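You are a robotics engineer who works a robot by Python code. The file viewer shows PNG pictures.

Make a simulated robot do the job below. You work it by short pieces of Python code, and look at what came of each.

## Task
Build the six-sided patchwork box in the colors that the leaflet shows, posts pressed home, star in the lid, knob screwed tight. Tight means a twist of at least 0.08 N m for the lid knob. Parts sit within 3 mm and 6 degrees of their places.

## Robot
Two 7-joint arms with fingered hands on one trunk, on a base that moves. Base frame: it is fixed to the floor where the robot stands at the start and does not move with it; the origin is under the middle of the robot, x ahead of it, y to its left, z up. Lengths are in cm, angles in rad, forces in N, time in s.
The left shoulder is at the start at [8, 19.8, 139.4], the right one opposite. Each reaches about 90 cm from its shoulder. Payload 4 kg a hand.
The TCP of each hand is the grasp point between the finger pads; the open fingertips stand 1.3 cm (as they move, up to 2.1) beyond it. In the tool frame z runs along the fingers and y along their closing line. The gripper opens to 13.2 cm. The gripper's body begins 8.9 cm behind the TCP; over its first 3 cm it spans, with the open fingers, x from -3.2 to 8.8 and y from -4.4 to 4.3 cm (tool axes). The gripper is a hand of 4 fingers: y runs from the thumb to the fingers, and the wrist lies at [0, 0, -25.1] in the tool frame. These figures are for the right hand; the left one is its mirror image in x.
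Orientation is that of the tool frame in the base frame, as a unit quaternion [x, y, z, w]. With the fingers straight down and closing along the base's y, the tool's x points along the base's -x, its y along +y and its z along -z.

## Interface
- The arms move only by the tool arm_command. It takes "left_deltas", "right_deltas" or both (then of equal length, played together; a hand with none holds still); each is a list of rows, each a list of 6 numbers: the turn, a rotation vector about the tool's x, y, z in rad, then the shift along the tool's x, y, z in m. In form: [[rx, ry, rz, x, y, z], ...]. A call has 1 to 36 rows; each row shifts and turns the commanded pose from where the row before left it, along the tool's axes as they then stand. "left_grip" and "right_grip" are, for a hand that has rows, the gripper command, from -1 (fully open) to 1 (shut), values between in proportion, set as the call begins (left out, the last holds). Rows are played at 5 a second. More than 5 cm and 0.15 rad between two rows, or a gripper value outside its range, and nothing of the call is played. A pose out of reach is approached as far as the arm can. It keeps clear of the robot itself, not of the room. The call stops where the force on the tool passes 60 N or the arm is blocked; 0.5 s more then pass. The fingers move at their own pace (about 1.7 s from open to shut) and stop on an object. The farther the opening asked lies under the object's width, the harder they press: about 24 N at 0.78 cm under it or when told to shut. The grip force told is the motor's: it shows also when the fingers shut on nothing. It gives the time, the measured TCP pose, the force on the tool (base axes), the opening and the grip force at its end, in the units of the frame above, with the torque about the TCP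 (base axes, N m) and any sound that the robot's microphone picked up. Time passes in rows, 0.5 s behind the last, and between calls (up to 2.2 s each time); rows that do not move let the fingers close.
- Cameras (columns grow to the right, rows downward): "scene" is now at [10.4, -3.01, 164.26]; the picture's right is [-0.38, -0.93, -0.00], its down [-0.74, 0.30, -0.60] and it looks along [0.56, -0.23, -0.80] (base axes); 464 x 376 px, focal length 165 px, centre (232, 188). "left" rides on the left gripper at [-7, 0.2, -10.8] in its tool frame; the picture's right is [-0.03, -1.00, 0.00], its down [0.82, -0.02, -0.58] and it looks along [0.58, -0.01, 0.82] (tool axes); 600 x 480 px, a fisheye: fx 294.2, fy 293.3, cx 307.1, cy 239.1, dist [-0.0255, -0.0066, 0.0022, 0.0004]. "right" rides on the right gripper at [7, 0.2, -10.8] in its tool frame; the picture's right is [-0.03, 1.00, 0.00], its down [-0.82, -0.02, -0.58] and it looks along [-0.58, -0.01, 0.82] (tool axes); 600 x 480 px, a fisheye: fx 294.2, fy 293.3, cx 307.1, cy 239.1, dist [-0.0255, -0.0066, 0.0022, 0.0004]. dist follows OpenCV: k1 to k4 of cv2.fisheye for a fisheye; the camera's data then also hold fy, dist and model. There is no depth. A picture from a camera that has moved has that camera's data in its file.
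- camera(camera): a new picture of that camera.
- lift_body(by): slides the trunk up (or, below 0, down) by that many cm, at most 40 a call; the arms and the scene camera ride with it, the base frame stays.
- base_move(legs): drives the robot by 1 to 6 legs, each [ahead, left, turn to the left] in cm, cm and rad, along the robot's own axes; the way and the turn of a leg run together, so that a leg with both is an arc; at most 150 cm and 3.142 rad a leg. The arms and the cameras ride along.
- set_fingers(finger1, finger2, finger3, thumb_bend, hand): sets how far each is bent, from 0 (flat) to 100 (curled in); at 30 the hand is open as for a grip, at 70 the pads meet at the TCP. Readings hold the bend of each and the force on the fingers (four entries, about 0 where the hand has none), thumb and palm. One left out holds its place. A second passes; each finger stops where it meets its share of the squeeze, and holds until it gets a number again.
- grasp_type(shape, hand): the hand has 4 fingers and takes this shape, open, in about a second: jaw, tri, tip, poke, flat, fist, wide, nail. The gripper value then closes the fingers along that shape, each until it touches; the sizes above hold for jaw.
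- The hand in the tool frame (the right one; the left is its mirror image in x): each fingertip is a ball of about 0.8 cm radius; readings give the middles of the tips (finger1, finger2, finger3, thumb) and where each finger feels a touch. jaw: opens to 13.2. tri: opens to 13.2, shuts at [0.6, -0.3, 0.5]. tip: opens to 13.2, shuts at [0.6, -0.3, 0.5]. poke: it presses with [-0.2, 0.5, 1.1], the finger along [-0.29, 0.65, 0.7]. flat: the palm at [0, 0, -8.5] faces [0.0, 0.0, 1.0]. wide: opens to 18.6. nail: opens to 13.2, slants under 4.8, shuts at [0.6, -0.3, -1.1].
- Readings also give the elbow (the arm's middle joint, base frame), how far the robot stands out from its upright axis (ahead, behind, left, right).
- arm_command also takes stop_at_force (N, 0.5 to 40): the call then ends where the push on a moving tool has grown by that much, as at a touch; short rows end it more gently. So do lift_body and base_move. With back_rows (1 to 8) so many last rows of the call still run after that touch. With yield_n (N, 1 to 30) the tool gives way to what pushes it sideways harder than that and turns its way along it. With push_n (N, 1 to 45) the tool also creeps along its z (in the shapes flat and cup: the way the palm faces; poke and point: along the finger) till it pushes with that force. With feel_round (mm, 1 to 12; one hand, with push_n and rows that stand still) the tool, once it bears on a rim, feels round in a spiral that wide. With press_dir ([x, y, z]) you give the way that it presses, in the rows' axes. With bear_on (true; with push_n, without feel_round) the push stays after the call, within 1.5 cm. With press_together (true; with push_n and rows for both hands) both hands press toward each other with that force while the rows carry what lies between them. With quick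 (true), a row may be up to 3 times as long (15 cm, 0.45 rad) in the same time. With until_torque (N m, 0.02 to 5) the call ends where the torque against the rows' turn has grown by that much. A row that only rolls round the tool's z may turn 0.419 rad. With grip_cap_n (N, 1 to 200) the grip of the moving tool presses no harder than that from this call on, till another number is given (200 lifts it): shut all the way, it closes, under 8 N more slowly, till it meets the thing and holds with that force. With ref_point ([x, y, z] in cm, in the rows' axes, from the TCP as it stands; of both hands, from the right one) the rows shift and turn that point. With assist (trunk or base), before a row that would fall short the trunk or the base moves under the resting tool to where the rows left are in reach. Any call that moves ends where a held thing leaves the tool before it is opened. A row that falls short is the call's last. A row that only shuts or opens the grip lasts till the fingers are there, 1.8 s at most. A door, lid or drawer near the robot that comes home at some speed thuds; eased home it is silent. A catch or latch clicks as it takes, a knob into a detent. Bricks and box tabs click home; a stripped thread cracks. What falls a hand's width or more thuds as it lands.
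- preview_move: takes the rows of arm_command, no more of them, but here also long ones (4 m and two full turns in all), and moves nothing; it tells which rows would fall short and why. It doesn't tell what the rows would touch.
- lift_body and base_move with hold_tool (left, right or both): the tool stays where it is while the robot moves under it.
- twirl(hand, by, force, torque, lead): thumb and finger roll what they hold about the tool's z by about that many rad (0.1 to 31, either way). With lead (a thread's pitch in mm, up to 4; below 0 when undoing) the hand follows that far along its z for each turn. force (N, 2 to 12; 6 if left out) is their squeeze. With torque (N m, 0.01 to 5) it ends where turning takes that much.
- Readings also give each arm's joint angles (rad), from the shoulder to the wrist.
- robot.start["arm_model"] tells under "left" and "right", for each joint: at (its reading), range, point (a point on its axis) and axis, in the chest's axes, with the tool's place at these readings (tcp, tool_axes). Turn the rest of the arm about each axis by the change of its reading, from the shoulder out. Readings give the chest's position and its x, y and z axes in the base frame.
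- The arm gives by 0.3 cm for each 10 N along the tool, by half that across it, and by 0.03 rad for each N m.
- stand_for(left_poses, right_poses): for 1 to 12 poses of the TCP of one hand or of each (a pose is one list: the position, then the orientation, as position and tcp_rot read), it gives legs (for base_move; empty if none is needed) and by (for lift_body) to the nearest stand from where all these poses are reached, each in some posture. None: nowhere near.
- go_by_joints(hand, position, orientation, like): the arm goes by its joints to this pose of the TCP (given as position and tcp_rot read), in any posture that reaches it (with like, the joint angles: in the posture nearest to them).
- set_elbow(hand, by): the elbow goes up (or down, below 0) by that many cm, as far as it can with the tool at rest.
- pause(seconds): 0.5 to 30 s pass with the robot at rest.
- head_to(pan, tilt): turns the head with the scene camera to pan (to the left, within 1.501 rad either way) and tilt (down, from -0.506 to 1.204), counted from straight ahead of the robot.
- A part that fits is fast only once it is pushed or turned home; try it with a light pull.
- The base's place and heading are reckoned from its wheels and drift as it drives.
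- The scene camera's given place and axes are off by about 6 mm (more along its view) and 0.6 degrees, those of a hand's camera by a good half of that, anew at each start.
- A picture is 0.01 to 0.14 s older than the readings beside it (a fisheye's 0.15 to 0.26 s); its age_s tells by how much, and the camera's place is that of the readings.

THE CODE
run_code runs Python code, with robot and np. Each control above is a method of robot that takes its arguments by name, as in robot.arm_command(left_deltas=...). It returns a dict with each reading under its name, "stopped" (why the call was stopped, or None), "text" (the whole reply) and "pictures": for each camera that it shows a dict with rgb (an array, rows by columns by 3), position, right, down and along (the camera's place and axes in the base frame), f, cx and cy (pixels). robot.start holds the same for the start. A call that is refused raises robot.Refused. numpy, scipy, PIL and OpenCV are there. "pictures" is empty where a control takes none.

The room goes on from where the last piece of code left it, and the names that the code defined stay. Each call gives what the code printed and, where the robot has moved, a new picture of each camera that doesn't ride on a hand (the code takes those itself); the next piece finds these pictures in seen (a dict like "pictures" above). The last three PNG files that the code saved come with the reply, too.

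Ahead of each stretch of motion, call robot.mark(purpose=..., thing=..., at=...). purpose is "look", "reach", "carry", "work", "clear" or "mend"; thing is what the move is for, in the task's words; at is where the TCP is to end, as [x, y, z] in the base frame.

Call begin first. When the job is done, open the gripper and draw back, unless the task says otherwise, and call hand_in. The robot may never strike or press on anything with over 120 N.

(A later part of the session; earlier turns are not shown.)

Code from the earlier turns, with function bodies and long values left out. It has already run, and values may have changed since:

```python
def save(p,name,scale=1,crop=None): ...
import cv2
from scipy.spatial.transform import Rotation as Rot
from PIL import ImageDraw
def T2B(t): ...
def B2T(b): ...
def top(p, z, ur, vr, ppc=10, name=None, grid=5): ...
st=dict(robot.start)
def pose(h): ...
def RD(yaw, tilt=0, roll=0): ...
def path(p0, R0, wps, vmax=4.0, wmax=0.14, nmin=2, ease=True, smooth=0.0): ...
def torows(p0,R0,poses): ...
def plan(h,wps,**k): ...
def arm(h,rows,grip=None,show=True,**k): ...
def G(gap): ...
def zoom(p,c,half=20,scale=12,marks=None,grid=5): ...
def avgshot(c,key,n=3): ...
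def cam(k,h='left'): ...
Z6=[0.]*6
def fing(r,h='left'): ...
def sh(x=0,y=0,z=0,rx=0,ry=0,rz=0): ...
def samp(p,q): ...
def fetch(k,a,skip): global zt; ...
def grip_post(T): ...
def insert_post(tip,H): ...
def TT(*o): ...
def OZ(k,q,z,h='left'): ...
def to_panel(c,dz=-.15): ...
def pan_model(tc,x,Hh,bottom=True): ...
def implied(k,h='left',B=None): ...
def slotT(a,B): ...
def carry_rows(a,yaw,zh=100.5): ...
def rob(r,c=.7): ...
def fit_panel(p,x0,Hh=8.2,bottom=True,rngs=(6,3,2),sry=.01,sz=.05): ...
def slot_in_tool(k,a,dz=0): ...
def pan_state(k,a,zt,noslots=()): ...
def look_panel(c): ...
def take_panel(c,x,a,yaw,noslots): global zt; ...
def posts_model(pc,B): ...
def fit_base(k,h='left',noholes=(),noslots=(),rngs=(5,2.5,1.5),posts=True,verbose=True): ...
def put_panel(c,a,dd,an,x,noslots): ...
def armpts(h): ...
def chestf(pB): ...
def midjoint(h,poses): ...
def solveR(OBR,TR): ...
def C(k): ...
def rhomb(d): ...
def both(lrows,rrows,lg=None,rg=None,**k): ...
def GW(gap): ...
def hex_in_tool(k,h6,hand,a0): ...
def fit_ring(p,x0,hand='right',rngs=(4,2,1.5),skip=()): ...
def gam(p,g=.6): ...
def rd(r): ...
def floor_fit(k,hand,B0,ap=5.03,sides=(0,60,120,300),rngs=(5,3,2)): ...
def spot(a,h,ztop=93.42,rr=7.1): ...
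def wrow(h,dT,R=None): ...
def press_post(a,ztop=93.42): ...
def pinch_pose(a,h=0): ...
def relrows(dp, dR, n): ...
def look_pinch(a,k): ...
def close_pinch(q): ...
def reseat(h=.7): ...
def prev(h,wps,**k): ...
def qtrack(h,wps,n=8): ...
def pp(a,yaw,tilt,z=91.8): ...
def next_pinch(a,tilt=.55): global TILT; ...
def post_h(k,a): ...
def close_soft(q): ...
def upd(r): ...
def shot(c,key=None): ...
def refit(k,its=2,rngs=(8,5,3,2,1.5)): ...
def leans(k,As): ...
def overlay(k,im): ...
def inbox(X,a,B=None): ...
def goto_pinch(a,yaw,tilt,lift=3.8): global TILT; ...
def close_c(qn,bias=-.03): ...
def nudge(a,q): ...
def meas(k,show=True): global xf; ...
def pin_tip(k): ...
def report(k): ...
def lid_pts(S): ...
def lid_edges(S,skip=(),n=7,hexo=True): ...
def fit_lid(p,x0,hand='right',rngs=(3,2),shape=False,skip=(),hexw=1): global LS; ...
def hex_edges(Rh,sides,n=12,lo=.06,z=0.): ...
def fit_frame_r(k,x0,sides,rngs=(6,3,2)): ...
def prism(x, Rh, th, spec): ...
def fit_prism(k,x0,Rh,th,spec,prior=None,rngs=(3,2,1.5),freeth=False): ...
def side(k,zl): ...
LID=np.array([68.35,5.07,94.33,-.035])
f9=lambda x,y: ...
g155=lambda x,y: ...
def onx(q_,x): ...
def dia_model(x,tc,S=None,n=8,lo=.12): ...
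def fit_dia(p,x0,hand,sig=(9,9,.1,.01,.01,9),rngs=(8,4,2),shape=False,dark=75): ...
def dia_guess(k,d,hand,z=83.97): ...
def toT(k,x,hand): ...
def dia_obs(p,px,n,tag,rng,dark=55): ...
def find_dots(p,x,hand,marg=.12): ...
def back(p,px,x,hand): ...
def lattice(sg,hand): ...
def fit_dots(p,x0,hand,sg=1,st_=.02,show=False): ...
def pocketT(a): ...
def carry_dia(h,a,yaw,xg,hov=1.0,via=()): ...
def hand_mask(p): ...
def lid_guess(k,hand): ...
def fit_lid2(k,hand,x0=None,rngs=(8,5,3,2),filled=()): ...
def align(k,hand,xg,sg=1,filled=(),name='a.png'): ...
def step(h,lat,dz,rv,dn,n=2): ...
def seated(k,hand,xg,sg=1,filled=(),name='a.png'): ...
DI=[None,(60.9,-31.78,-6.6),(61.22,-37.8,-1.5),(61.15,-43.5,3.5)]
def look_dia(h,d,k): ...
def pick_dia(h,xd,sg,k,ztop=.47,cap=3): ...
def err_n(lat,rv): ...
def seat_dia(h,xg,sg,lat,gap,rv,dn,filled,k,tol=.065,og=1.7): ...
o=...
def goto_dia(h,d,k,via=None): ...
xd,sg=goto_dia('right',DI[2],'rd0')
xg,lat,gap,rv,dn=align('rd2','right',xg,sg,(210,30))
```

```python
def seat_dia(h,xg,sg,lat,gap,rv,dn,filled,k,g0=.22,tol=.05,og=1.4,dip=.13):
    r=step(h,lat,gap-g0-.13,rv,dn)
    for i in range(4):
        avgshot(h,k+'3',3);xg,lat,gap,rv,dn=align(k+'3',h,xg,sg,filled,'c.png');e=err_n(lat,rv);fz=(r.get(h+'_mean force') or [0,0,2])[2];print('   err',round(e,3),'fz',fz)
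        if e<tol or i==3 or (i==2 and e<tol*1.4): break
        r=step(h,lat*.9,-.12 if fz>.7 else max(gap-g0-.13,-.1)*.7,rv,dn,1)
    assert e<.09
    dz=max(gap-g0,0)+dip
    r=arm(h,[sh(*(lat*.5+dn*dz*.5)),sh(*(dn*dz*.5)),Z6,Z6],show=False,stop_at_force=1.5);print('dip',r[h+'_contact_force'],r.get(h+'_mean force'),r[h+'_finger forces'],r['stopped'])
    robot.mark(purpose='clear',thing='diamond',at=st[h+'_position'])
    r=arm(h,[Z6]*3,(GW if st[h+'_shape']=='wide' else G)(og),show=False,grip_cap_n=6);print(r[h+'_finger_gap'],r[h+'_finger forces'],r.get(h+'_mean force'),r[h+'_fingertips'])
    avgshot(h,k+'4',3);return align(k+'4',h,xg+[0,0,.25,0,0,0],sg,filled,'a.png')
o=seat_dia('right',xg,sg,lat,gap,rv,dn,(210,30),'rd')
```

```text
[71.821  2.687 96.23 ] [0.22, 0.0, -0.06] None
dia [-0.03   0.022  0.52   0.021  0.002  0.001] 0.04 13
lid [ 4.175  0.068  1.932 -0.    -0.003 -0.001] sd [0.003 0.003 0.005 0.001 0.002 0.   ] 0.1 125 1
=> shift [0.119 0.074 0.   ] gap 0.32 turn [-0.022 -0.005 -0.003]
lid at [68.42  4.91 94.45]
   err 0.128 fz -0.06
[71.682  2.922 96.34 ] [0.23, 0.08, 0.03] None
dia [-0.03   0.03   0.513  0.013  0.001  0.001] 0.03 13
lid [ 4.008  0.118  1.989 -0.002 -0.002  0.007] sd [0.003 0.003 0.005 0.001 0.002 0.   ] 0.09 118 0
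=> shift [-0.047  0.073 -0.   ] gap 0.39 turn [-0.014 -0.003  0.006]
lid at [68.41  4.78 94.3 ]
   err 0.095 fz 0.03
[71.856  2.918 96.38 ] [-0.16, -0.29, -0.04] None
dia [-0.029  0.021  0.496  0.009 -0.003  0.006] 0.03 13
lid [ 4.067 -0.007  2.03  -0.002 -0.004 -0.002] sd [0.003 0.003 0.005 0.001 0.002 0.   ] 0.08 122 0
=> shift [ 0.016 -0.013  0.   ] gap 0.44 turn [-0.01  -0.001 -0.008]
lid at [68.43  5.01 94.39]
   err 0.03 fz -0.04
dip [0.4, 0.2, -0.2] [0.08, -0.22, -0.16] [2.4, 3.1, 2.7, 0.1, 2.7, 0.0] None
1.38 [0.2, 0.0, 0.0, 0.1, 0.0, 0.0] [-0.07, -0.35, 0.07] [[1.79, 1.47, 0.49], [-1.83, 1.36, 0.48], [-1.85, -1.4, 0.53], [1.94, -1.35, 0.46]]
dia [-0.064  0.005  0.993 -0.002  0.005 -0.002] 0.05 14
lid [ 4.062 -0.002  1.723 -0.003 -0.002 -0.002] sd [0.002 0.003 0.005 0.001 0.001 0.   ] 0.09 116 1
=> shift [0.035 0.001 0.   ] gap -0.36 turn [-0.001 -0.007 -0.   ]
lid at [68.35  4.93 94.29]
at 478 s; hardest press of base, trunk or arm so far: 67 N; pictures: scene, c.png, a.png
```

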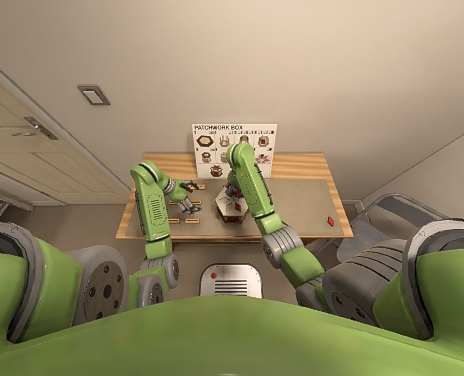

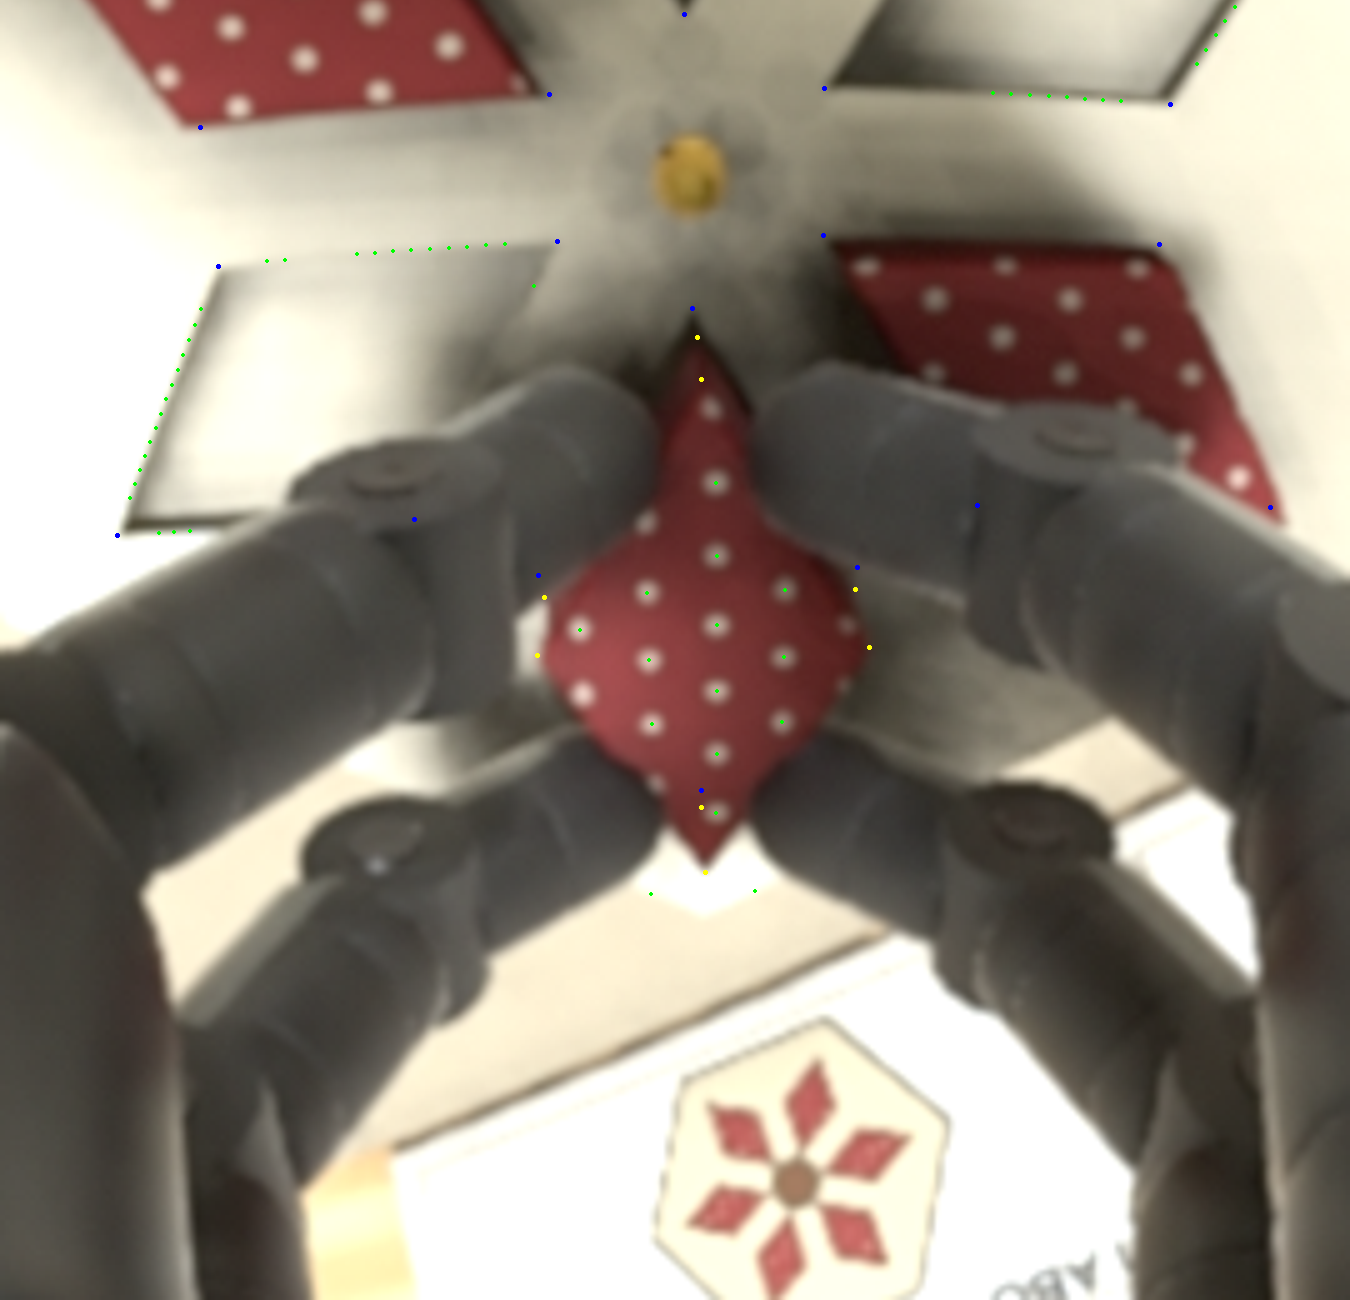

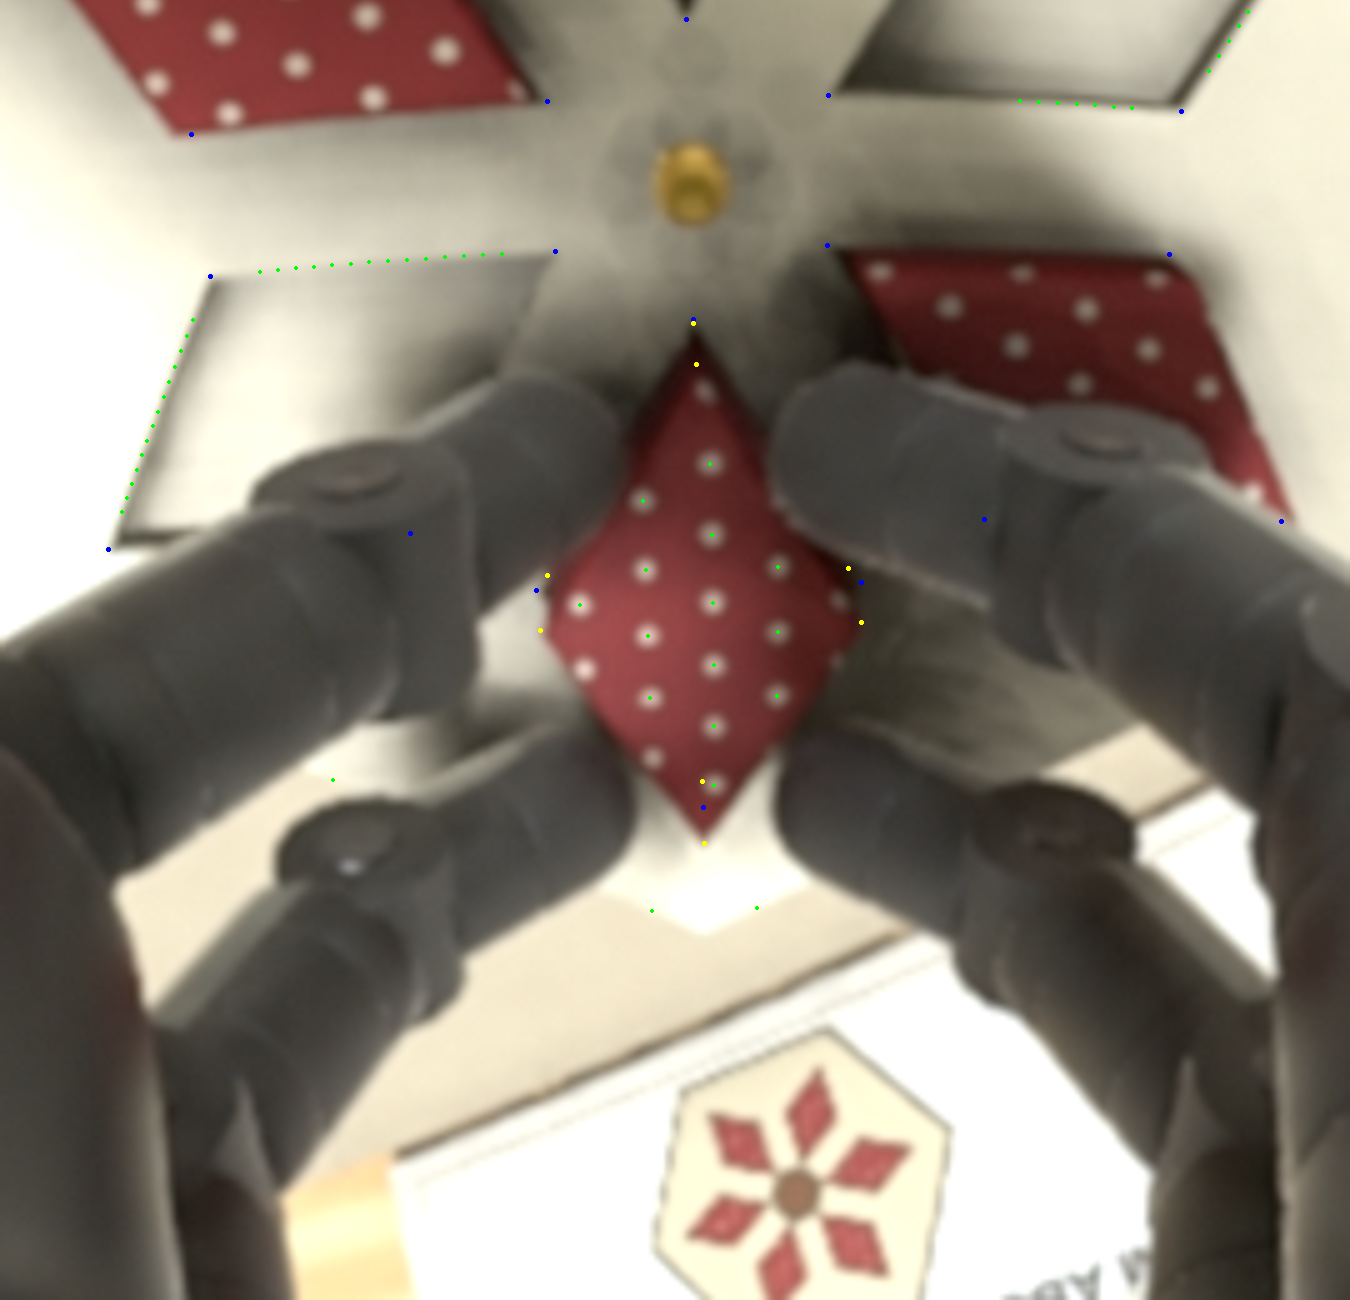

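```python
def goto_dia(h,d,k):
    r=arm(h,[sh(z=-.6),sh(z=-.9)],show=False)
    p0,R0=pose(h);p0=B2T(p0);Rd=RD(np.radians(d[2]));g=np.array([d[0],d[1],86.2]);n=(g-p0)[:2]/np.linalg.norm((g-p0)[:2])
    Rm=lambda f:R0@Rot.from_rotvec(Rot.from_matrix(R0.T@Rd).as_rotvec()*f).as_matrix()
    mid=np.r_[LID[:2]+(g[:2]-LID[:2])/np.linalg.norm(g[:2]-LID[:2])*14+[1.5,0],98]
    w=[(np.r_[p0[:2]+n*3,98.4],Rm(.1)),(mid,Rm(.45)),(g+[*(-n*1.),2.5],Rd),(g,Rd)]
    mj=midjoint(h,[(T2B(a_),b_) for a_,b_ in w]);print('q2 min',mj[:,3].min().round(2),'err',mj[:,-1].max().round(2));assert mj[:,3].min()>-.66
    robot.mark(purpose='reach',thing='diamond',at=T2B([d[0],d[1],84.5]).tolist())
    rows=plan(h,w,smooth=.5,vmax=3.9)+[Z6]*3
    t=robot.preview_move(**{h+'_deltas':rows})['text'];assert t.startswith('every row'),t
    r=arm(h,rows,(GW if st[h+'_shape']=='wide' else G)(2.4),show=False,grip_cap_n=8);print(B2T(r[h+'_position']),r['stopped'],r[h+'_finger_gap'])
    return look_dia(h,d,k)
xd,sg=goto_dia('right',DI[3],'rd0')
assert abs(xd[0])<.6 and abs(xd[1])<.6
xg=pick_dia('right',xd,sg,'rd1',.5,3)
assert xg[2]<.66
r=carry_dia('right',150,-30,xg,.85)
avgshot('right','rd2',3);xg,lat,gap,rv,dn=align('rd2','right',xg,sg,(210,30,330),'c.png')
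```

```text
q2 min -0.5 err 0.0
[ 61.144 -43.511  86.37 ] None 2.55
edges [0.305 0.042 1.994 0.001 0.001 0.008] 0.43 24
1 [0.177 0.042 2.236 0.001 0.003 0.001] 0.06 14
-1 [-0.012  0.263  2.254 -0.001  0.001  0.001] 0.05 12
sg 1 [ 61.02 -43.65  84.11   3.55]
{'finger_gap': 0.7, 'finger_force': 3.0, 'bend': [68.0, 68.0, 68.0, 69.0], 'finger forces': [2.9, 2.2, 2.0, 0.1, 3.0, 0.0], 'fingertips': [[1.74, 1.24, 0.58], [-1.81, 1.17, 0.5], [-1.86, -1.24, 0.56], [1.81, -1.09, 0.57]], 'touch': [[1.5, 0.7, 0.51], [-1.5, 0.69, 0.53], [-1.49, -0.69, 0.44], [1.46, -0.46, 0.59]]}
held [-0.027  0.041  0.374  0.003 -0.003  0.014] 0.03 14 [-0.23, -0.06, 0.36]
q2 min -0.49 err 0.0
[65.055  6.891 96.4  ] [2.8, 2.4, 2.4, 0.1, 3.0, 0.0] None
dia [-0.056  0.036  0.374 -0.004  0.001  0.009] 0.04 14
lid [-3.801  0.029  2.051 -0.008 -0.011  0.006] sd [0.007 0.005 0.017 0.002 0.002 0.001] 0.12 43 17
=> shift [0.346 0.007 0.004] gap 0.64 turn [-0.005 -0.012 -0.004]
lid at [68.21  4.76 94.4 ]
at 491 s; hardest press of base, trunk or arm so far: 67 N; pictures: scene, a.png, b.png, c.png
```

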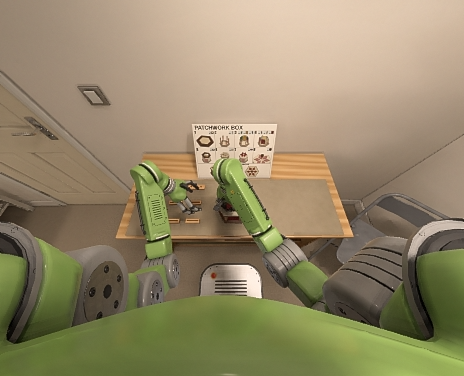

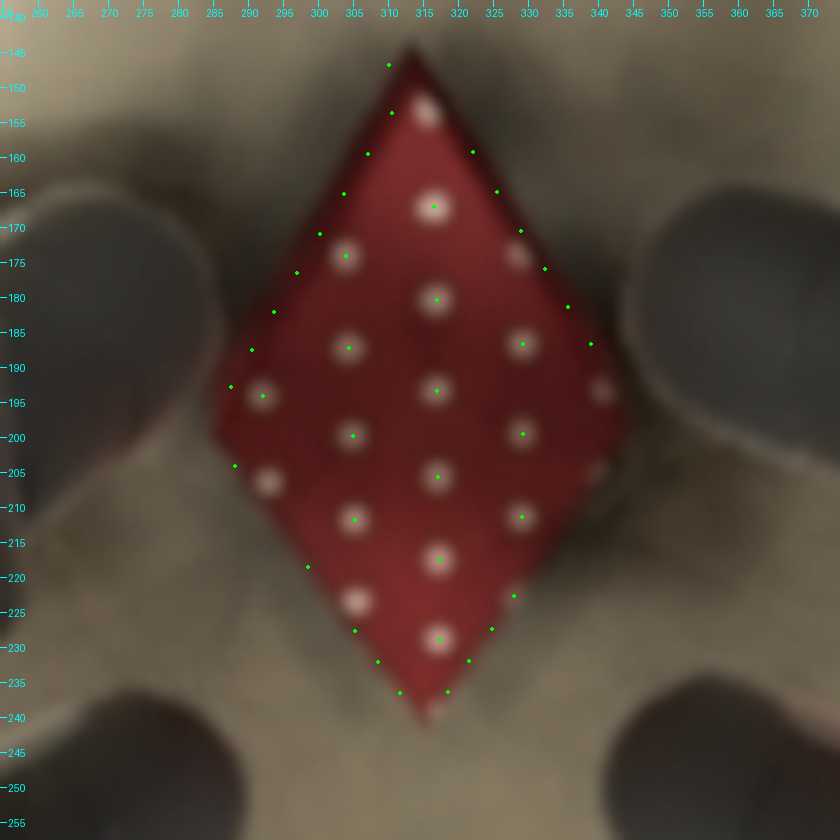

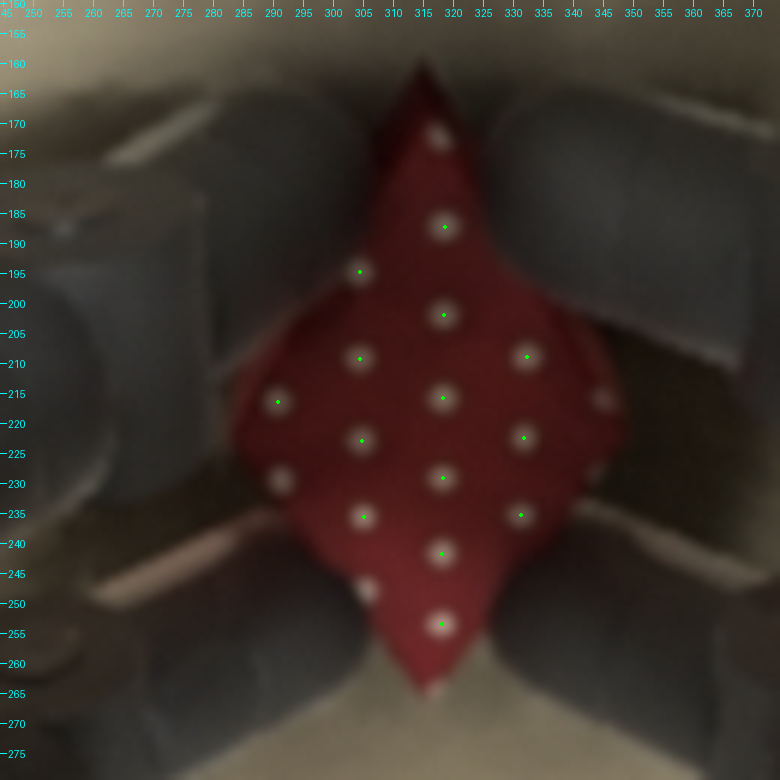

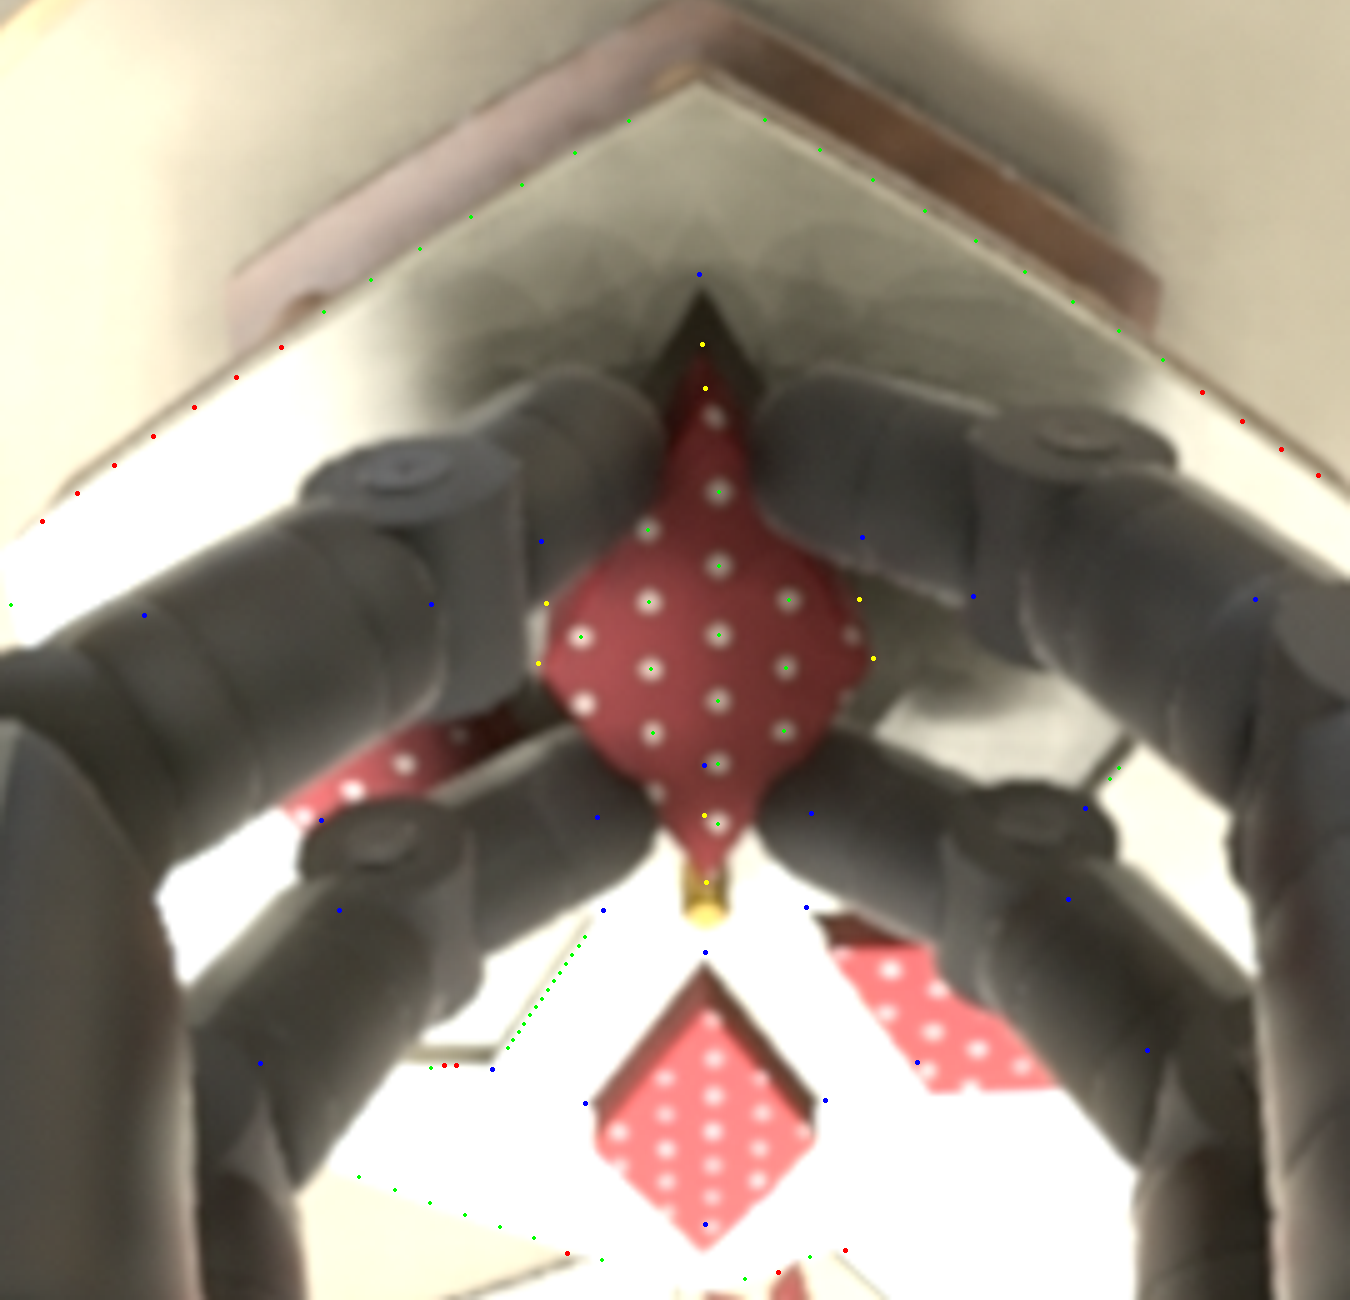

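```python
_hm=hand_mask
def hand_mask(p):
    M=_hm(p);img=np.asarray(p['rgb'],np.float32)
    xs,ys=np.meshgrid(np.arange(600),np.arange(480));top_=np.full(600,480)
    cx=315 if p.get('hand_name','right')=='right' else 300
    free=(np.abs(xs-cx)<14)&(ys<163)&(ys>130)&~(cv2.dilate(((img[...,0]>1.7*img[...,1])&(img[...,0]>1.7*img[...,2])).astype(np.uint8),np.ones((5,5),np.uint8))>0)
    M[free]=0;return M
xg,lat,gap,rv,dn=align('rd2','right',xg,sg,(210,30,330),'c.png')
o=seat_dia('right',xg,sg,lat,gap,rv,dn,(210,30,330),'rd',g0=.15,dip=.05,tol=.055)
```

```text
dia [-0.055  0.036  0.373 -0.004  0.001  0.009] 0.04 14
lid [-3.891  0.02   2.107 -0.006 -0.008  0.01 ] sd [0.008 0.005 0.015 0.002 0.002 0.001] 0.2 45 19
=> shift [0.253 0.017 0.002] gap 0.69 turn [-0.001 -0.009  0.001]
lid at [68.28  4.71 94.34]
[64.825  7.293 96.11 ] [-0.2, 0.05, -0.12] None
dia [-0.045  0.039  0.346  0.005  0.01   0.015] 0.04 13
lid [-4.154  0.086  1.725 -0.003 -0.012  0.022] sd [0.01  0.009 0.024 0.003 0.003 0.003] 0.17 46 3
=> shift [-0.032  0.142 -0.001] gap 0.35 turn [-0.007 -0.022  0.007]
lid at [68.35  4.96 94.45]
   err 0.149 fz -0.12
[64.817  7.182 95.91 ] [0.13, -0.37, -0.06] None
dia [-0.041  0.039  0.34   0.005  0.01   0.016] 0.04 13
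lid [-4.079  0.001  1.599 -0.008 -0.009  0.001] sd [0.009 0.007 0.02  0.002 0.003 0.002] 0.11 46 7
=> shift [ 0.038 -0.029  0.001] gap 0.22 turn [-0.013 -0.02  -0.014]
lid at [68.43  5.   94.38]
   err 0.065 fz -0.06
[64.857  7.242 96.09 ] [-0.11, -0.06, 0.38] None
dia [-0.055  0.026  0.36   0.002  0.007  0.02 ] 0.07 14
lid [-4.147 -0.023  1.764 -0.003 -0.013  0.027] sd [0.009 0.01  0.02  0.003 0.003 0.003] 0.15 43 2
=> shift [-0.011  0.06  -0.   ] gap 0.37 turn [-0.005 -0.019  0.007]
lid at [68.45  4.97 94.33]
   err 0.068 fz 0.38
dip [1.1, -0.4, 2.5] [0.19, 0.49, 1.71] [3.6, 3.0, 2.4, 0.0, 4.1, 0.1] stopped in row 4 (right hand): the force on the tool changed by as much as was asked; the commanded pose now lies on the row's line, as far along as the tool got
1.37 [0.1, 0.0, 1.7, 0.1, 0.0, 0.0] [0.3, 0.29, 1.8] [[1.82, 1.43, 0.52], [-1.77, 1.51, 0.49], [-1.77, -1.42, 0.4], [1.94, -1.41, 0.52]]
dia [ 0.008  0.024  0.76  -0.012 -0.001 -0.003] 0.04 13
lid [-4.183 -0.052  1.506 -0.006 -0.013  0.025] sd [0.012 0.011 0.019 0.003 0.003 0.003] 0.13 43 2
=> shift [-0.111  0.017 -0.002] gap -0.28 turn [ 0.006 -0.013  0.028]
lid at [68.43  4.96 94.31]
at 497 s; hardest press of base, trunk or arm so far: 67 N; pictures: scene, c.png, a.png
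```

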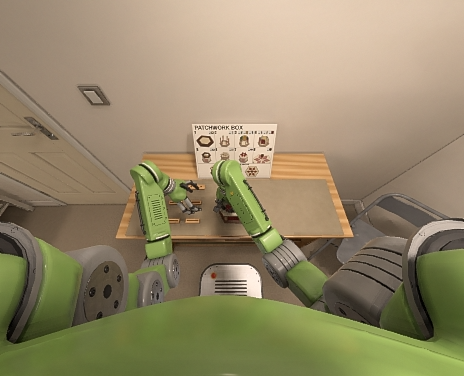

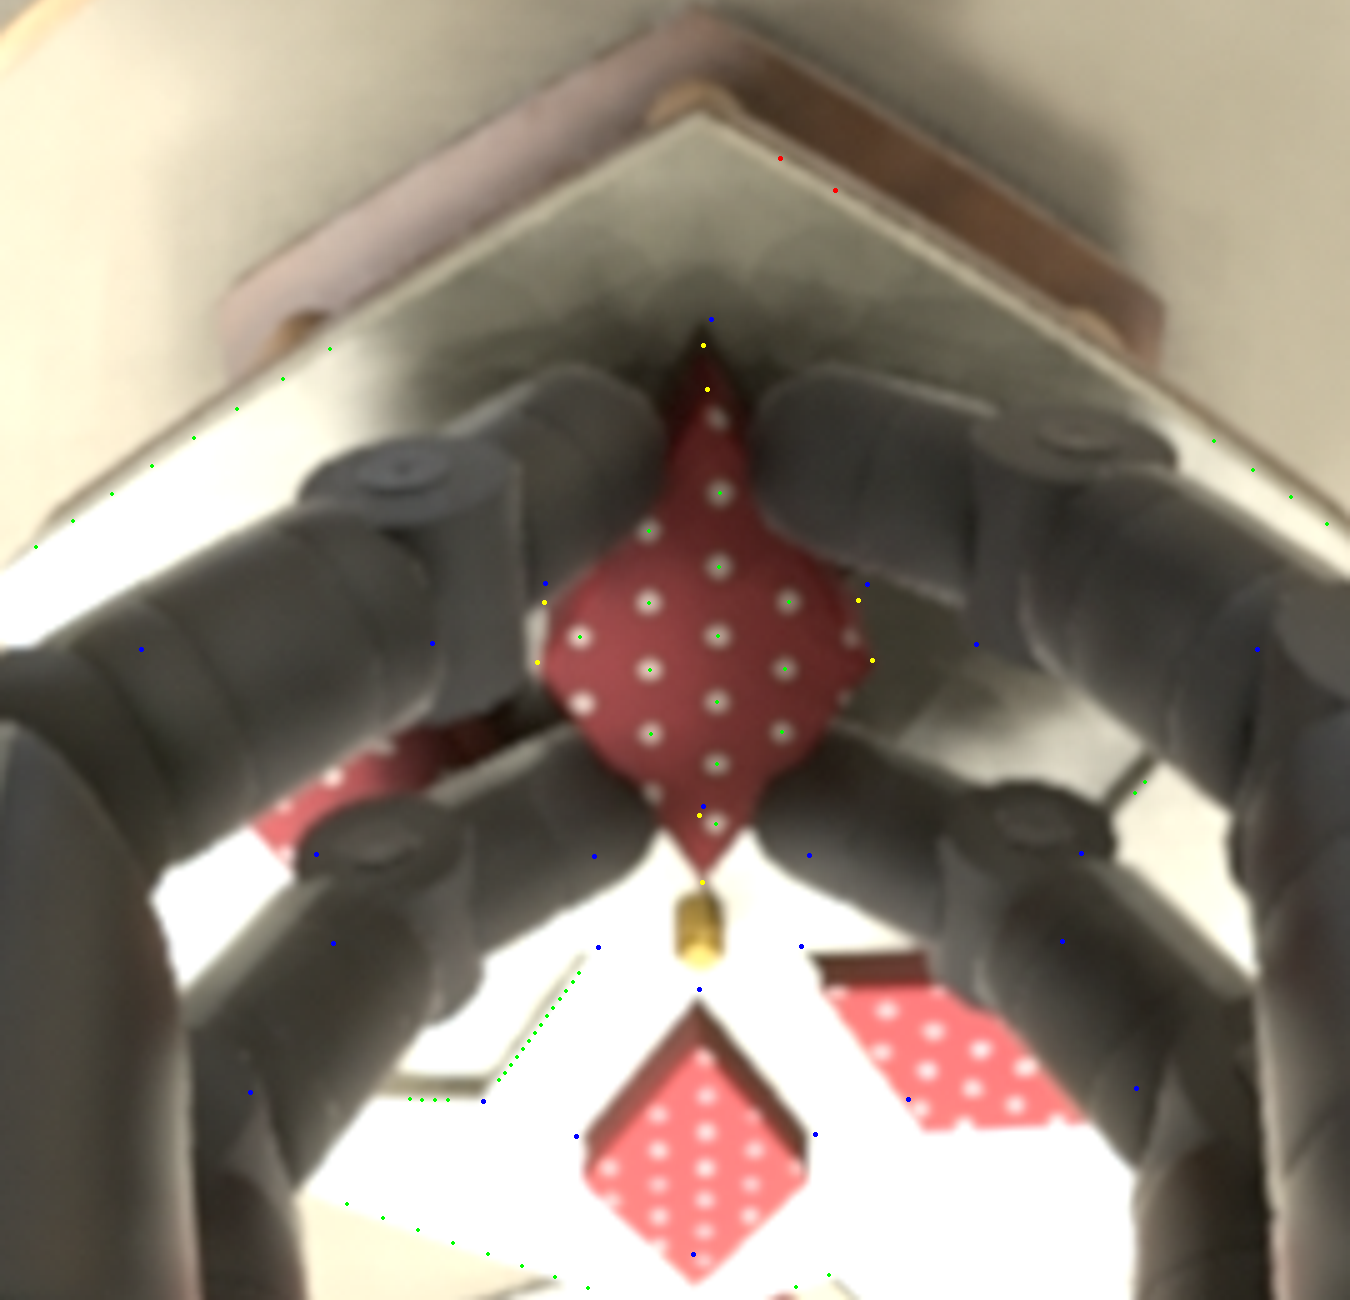

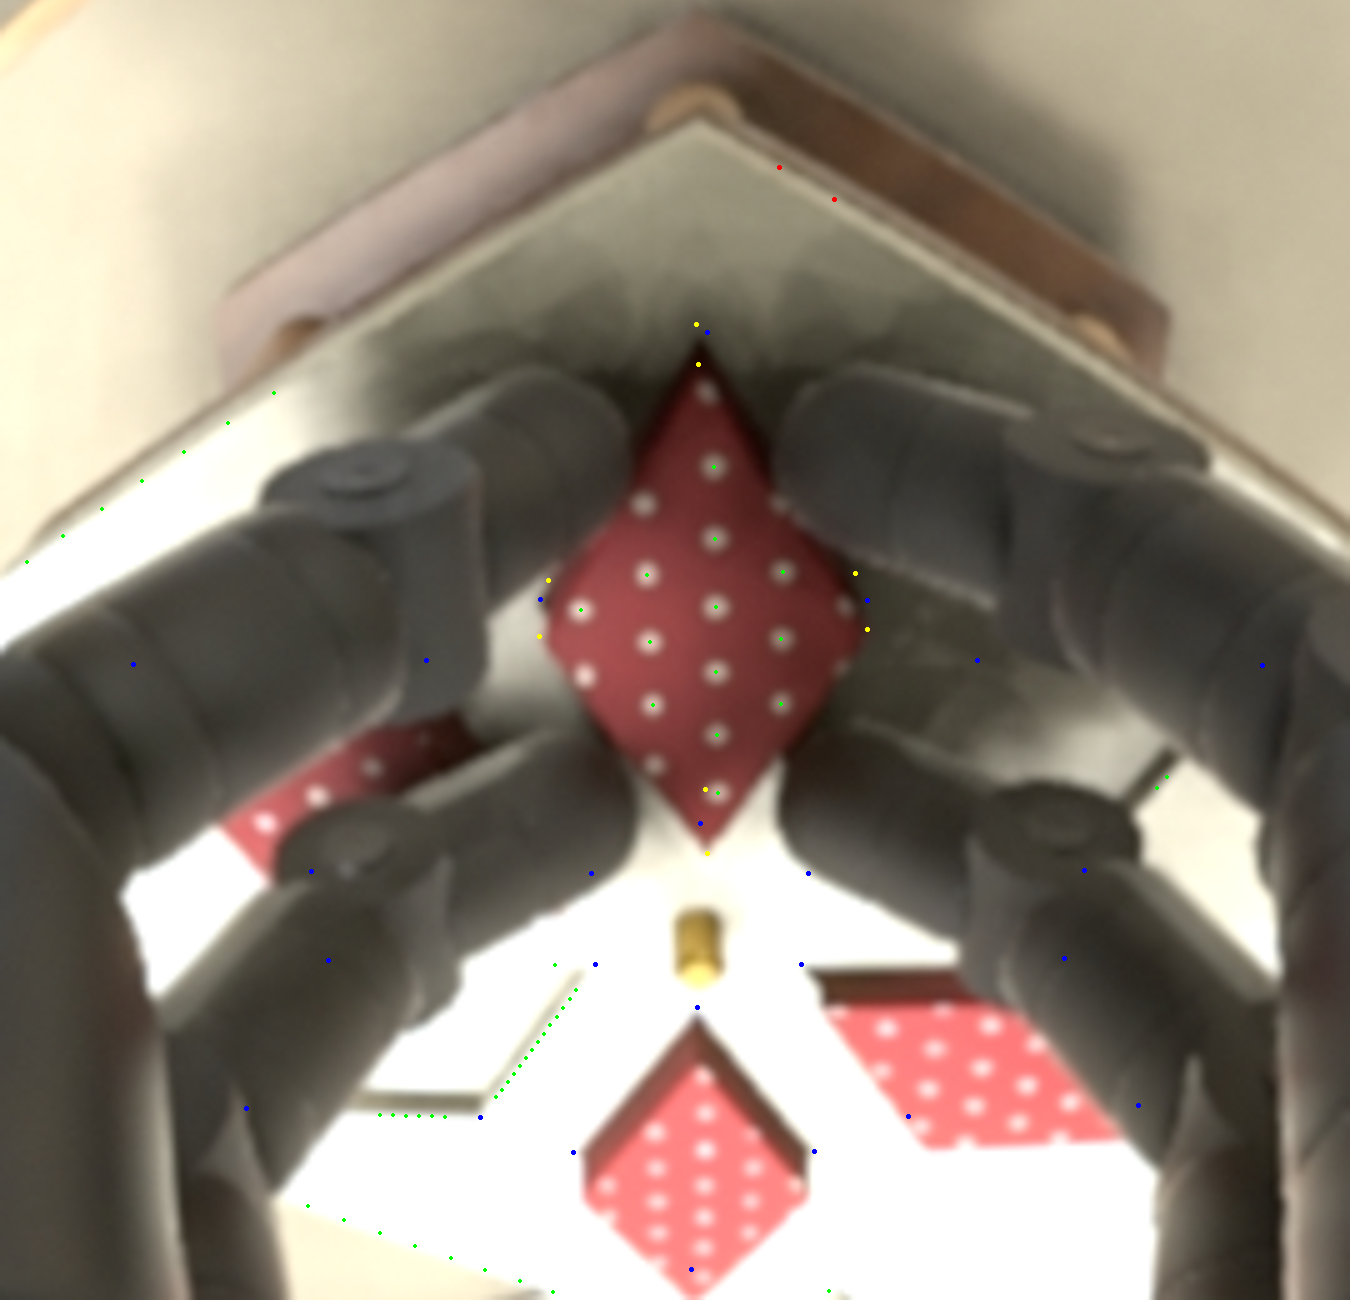

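```python
im=top(cam('dl0'),84.3,(55,82),(26,56),26);dr=ImageDraw.Draw(im)
R=RD(np.radians(113));
for x_ in(-2.7,2.7):
    for y_ in(-6.3,-4.4,-2.9,2.9,4.4,6.3):
        X=np.array([67.85,41.65,0])+B2T(R@[x_,y_,0]);a,b=(56-X[1])*26,(82-X[0])*26;dr.ellipse([a-3,b-3,a+3,b+3],fill=(0,255,0))
im.save('a.png')
```

```text
at 497 s; hardest press of base, trunk or arm so far: 67 N; pictures: a.png
```

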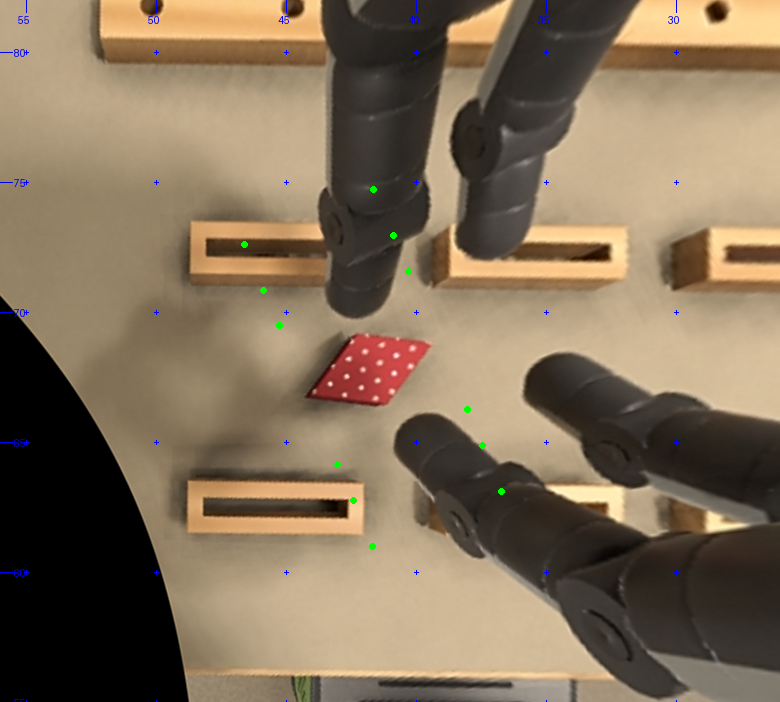

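```python
robot.mark(purpose='clear',thing='diamond',at=(pose('right')[0]+[0,0,1.5]).tolist())
r=arm('right',[sh(z=-.6),sh(z=-1.)],show=False)
p0,R0=pose('right');p0=B2T(p0);Rk=RD(np.radians(80));gk=np.array([62.5,-15.5,91.])
w=[(p0+[.5,-3,1.],RD(np.radians(-15))),([65,-11,98],RD(np.radians(50))),(gk,Rk)]
mj=midjoint('right',[(T2B(a_),b_) for a_,b_ in w]);print(mj.round(2))
dl=(67.85,41.65,113.2);Rd=RD(np.radians(dl[2]));g=np.array([dl[0],dl[1],86.3])
L=plan('left',[(g+[0,-2,4],Rd),(g,Rd)],smooth=.6,vmax=2.6,wmax=.06)+[Z6]*3
Rr=plan('right',w,smooth=.6,vmax=3.3)+[Z6]*3;n=max(len(L),len(Rr));print(len(L),len(Rr))
t=robot.preview_move(left_deltas=L+[Z6]*(n-len(L)),right_deltas=Rr+[Z6]*(n-len(Rr)))['text'];assert t.startswith('every row'),t
assert mj[:,3].min()>-.66
robot.mark(purpose='reach',thing='diamond',at=T2B([dl[0],dl[1],84.5]).tolist())
r=both(L,Rr,G(2.4),GW(5.),grip_cap_n=12)
xd,sg=look_dia('left',dl,'ld0')
save(avgshot('right','rk0',4),'b.png',2)
```

```text
[[  1.72 -22.97  -0.49  -0.43   2.62   1.23   0.  ]
 [ -3.71 -20.38  -0.06  -0.76   2.41  -0.17   0.  ]
 [ -4.46 -18.59   0.09  -0.83   2.1   -0.64   0.  ]]
16 19
Traceback (most recent call last):
  File "code185", line 10, in <module>
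    assert mj[:,3].min()>-.66
           ^^^^^^^^^^^^^^^^^^
AssertionError
at 497 s; hardest press of base, trunk or arm so far: 67 N; pictures: scene
```

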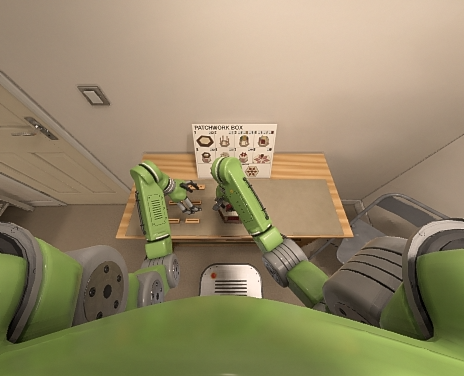

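```python
p0,R0=pose('right');p0=B2T(p0);Rk=RD(np.radians(5));gk=np.array([63.,-16.,89.5])
w=[(p0+[.5,-3,.8],RD(np.radians(-27))),([66,-11,97.5],RD(np.radians(-8))),(gk,Rk)]
mj=midjoint('right',[(T2B(a_),b_) for a_,b_ in w]);print(mj.round(2),st['right_joint angles'])
Rr=plan('right',w,smooth=.6,vmax=3.0)+[Z6]*3;n=max(len(L),len(Rr));print(len(L),len(Rr))
t=robot.preview_move(left_deltas=L+[Z6]*(n-len(L)),right_deltas=Rr+[Z6]*(n-len(Rr)))['text'];assert t.startswith('every row'),t
assert mj[:,3].min()>-.66
robot.mark(purpose='reach',thing='diamond',at=T2B([dl[0],dl[1],84.5]).tolist())
r=both(L,Rr,G(2.4),GW(4.),grip_cap_n=12);print(st['right_joint angles'],st['left_joint angles'])
xd,sg=look_dia('left',dl,'ld0')
save(avgshot('right','rk0',4),'b.png',2)
```

```text
[[  2.04 -22.8   -0.49  -0.4    2.65   1.42   0.  ]
 [ -1.8  -20.25  -0.06  -0.61   2.52   0.76   0.  ]
 [ -2.41 -18.62   0.1   -0.66   2.18   0.61   0.  ]] [-0.572, -0.33, 1.031, 1.285, 2.039, 2.646, 1.567]
16 15
Traceback (most recent call last):
  File "code186", line 6, in <module>
    assert mj[:,3].min()>-.66
           ^^^^^^^^^^^^^^^^^^
AssertionError
at 497 s; hardest press of base, trunk or arm so far: 67 N; pictures: scene
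```

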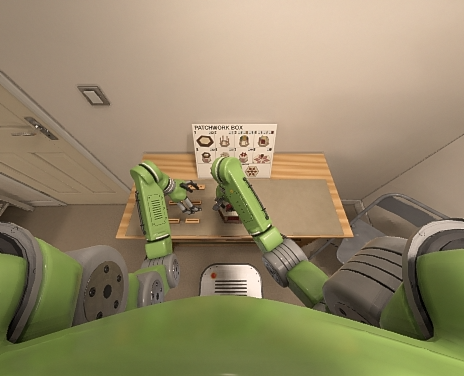

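```python
gk=np.array([68.,-16.5,90.])
w=[(p0+[.8,-3,.8],RD(np.radians(-27))),([68,-12,97.5],RD(np.radians(-8))),(gk,Rk)]
mj=midjoint('right',[(T2B(a_),b_) for a_,b_ in w]);print(mj.round(2))
Rr=plan('right',w,smooth=.6,vmax=3.0)+[Z6]*3;n=max(len(L),len(Rr));print(len(L),len(Rr))
t=robot.preview_move(left_deltas=L+[Z6]*(n-len(L)),right_deltas=Rr+[Z6]*(n-len(Rr)))['text'];assert t.startswith('every row'),t
assert mj[:,3].min()>-.66
robot.mark(purpose='reach',thing='diamond',at=T2B([dl[0],dl[1],84.5]).tolist())
r=both(L,Rr,G(2.4),GW(3.5),grip_cap_n=12);print(st['right_joint angles'],st['left_joint angles'])
xd,sg=look_dia('left',dl,'ld0')
save(avgshot('right','rk0',4),'b.png',2)
```

```text
[[  2.19 -22.69  -0.49  -0.39   2.65   1.42   0.  ]
 [ -0.62 -19.91  -0.03  -0.53   2.51   0.73   0.  ]
 [  0.31 -18.92   0.1   -0.47   2.2    0.6    0.  ]]
16 15
t=501.0 stop=None
 left T[68.02 41.66 86.29] F[ 0.1  0.9 -0.6] M[ 0.    0.02 -0.01] gap 2.43 gf 0.1
 right T[ 68.07 -16.35  89.94] F[-0.1  0.1 -0.1] M[-0.01 -0.06  0.  ] gap 3.55 gf 0.1
[0.098, -0.473, 1.044, 1.197, 2.361, 2.211, 0.595] [0.421, 0.04, 0.124, 1.67, 2.29, 2.316, -0.86]
edges [-0.079  0.066  2.223  0.002  0.001 -0.015] 0.31 31
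1 [-0.045  0.046  2.338  0.005 -0.005 -0.001] 0.05 14
-1 [ 0.142 -0.174  2.353  0.006 -0.004 -0.001] 0.05 12
sg 1 [ 67.97  41.88  84.03 113.14]
at 501 s; hardest press of base, trunk or arm so far: 67 N; pictures: scene, a.png, b.png
```

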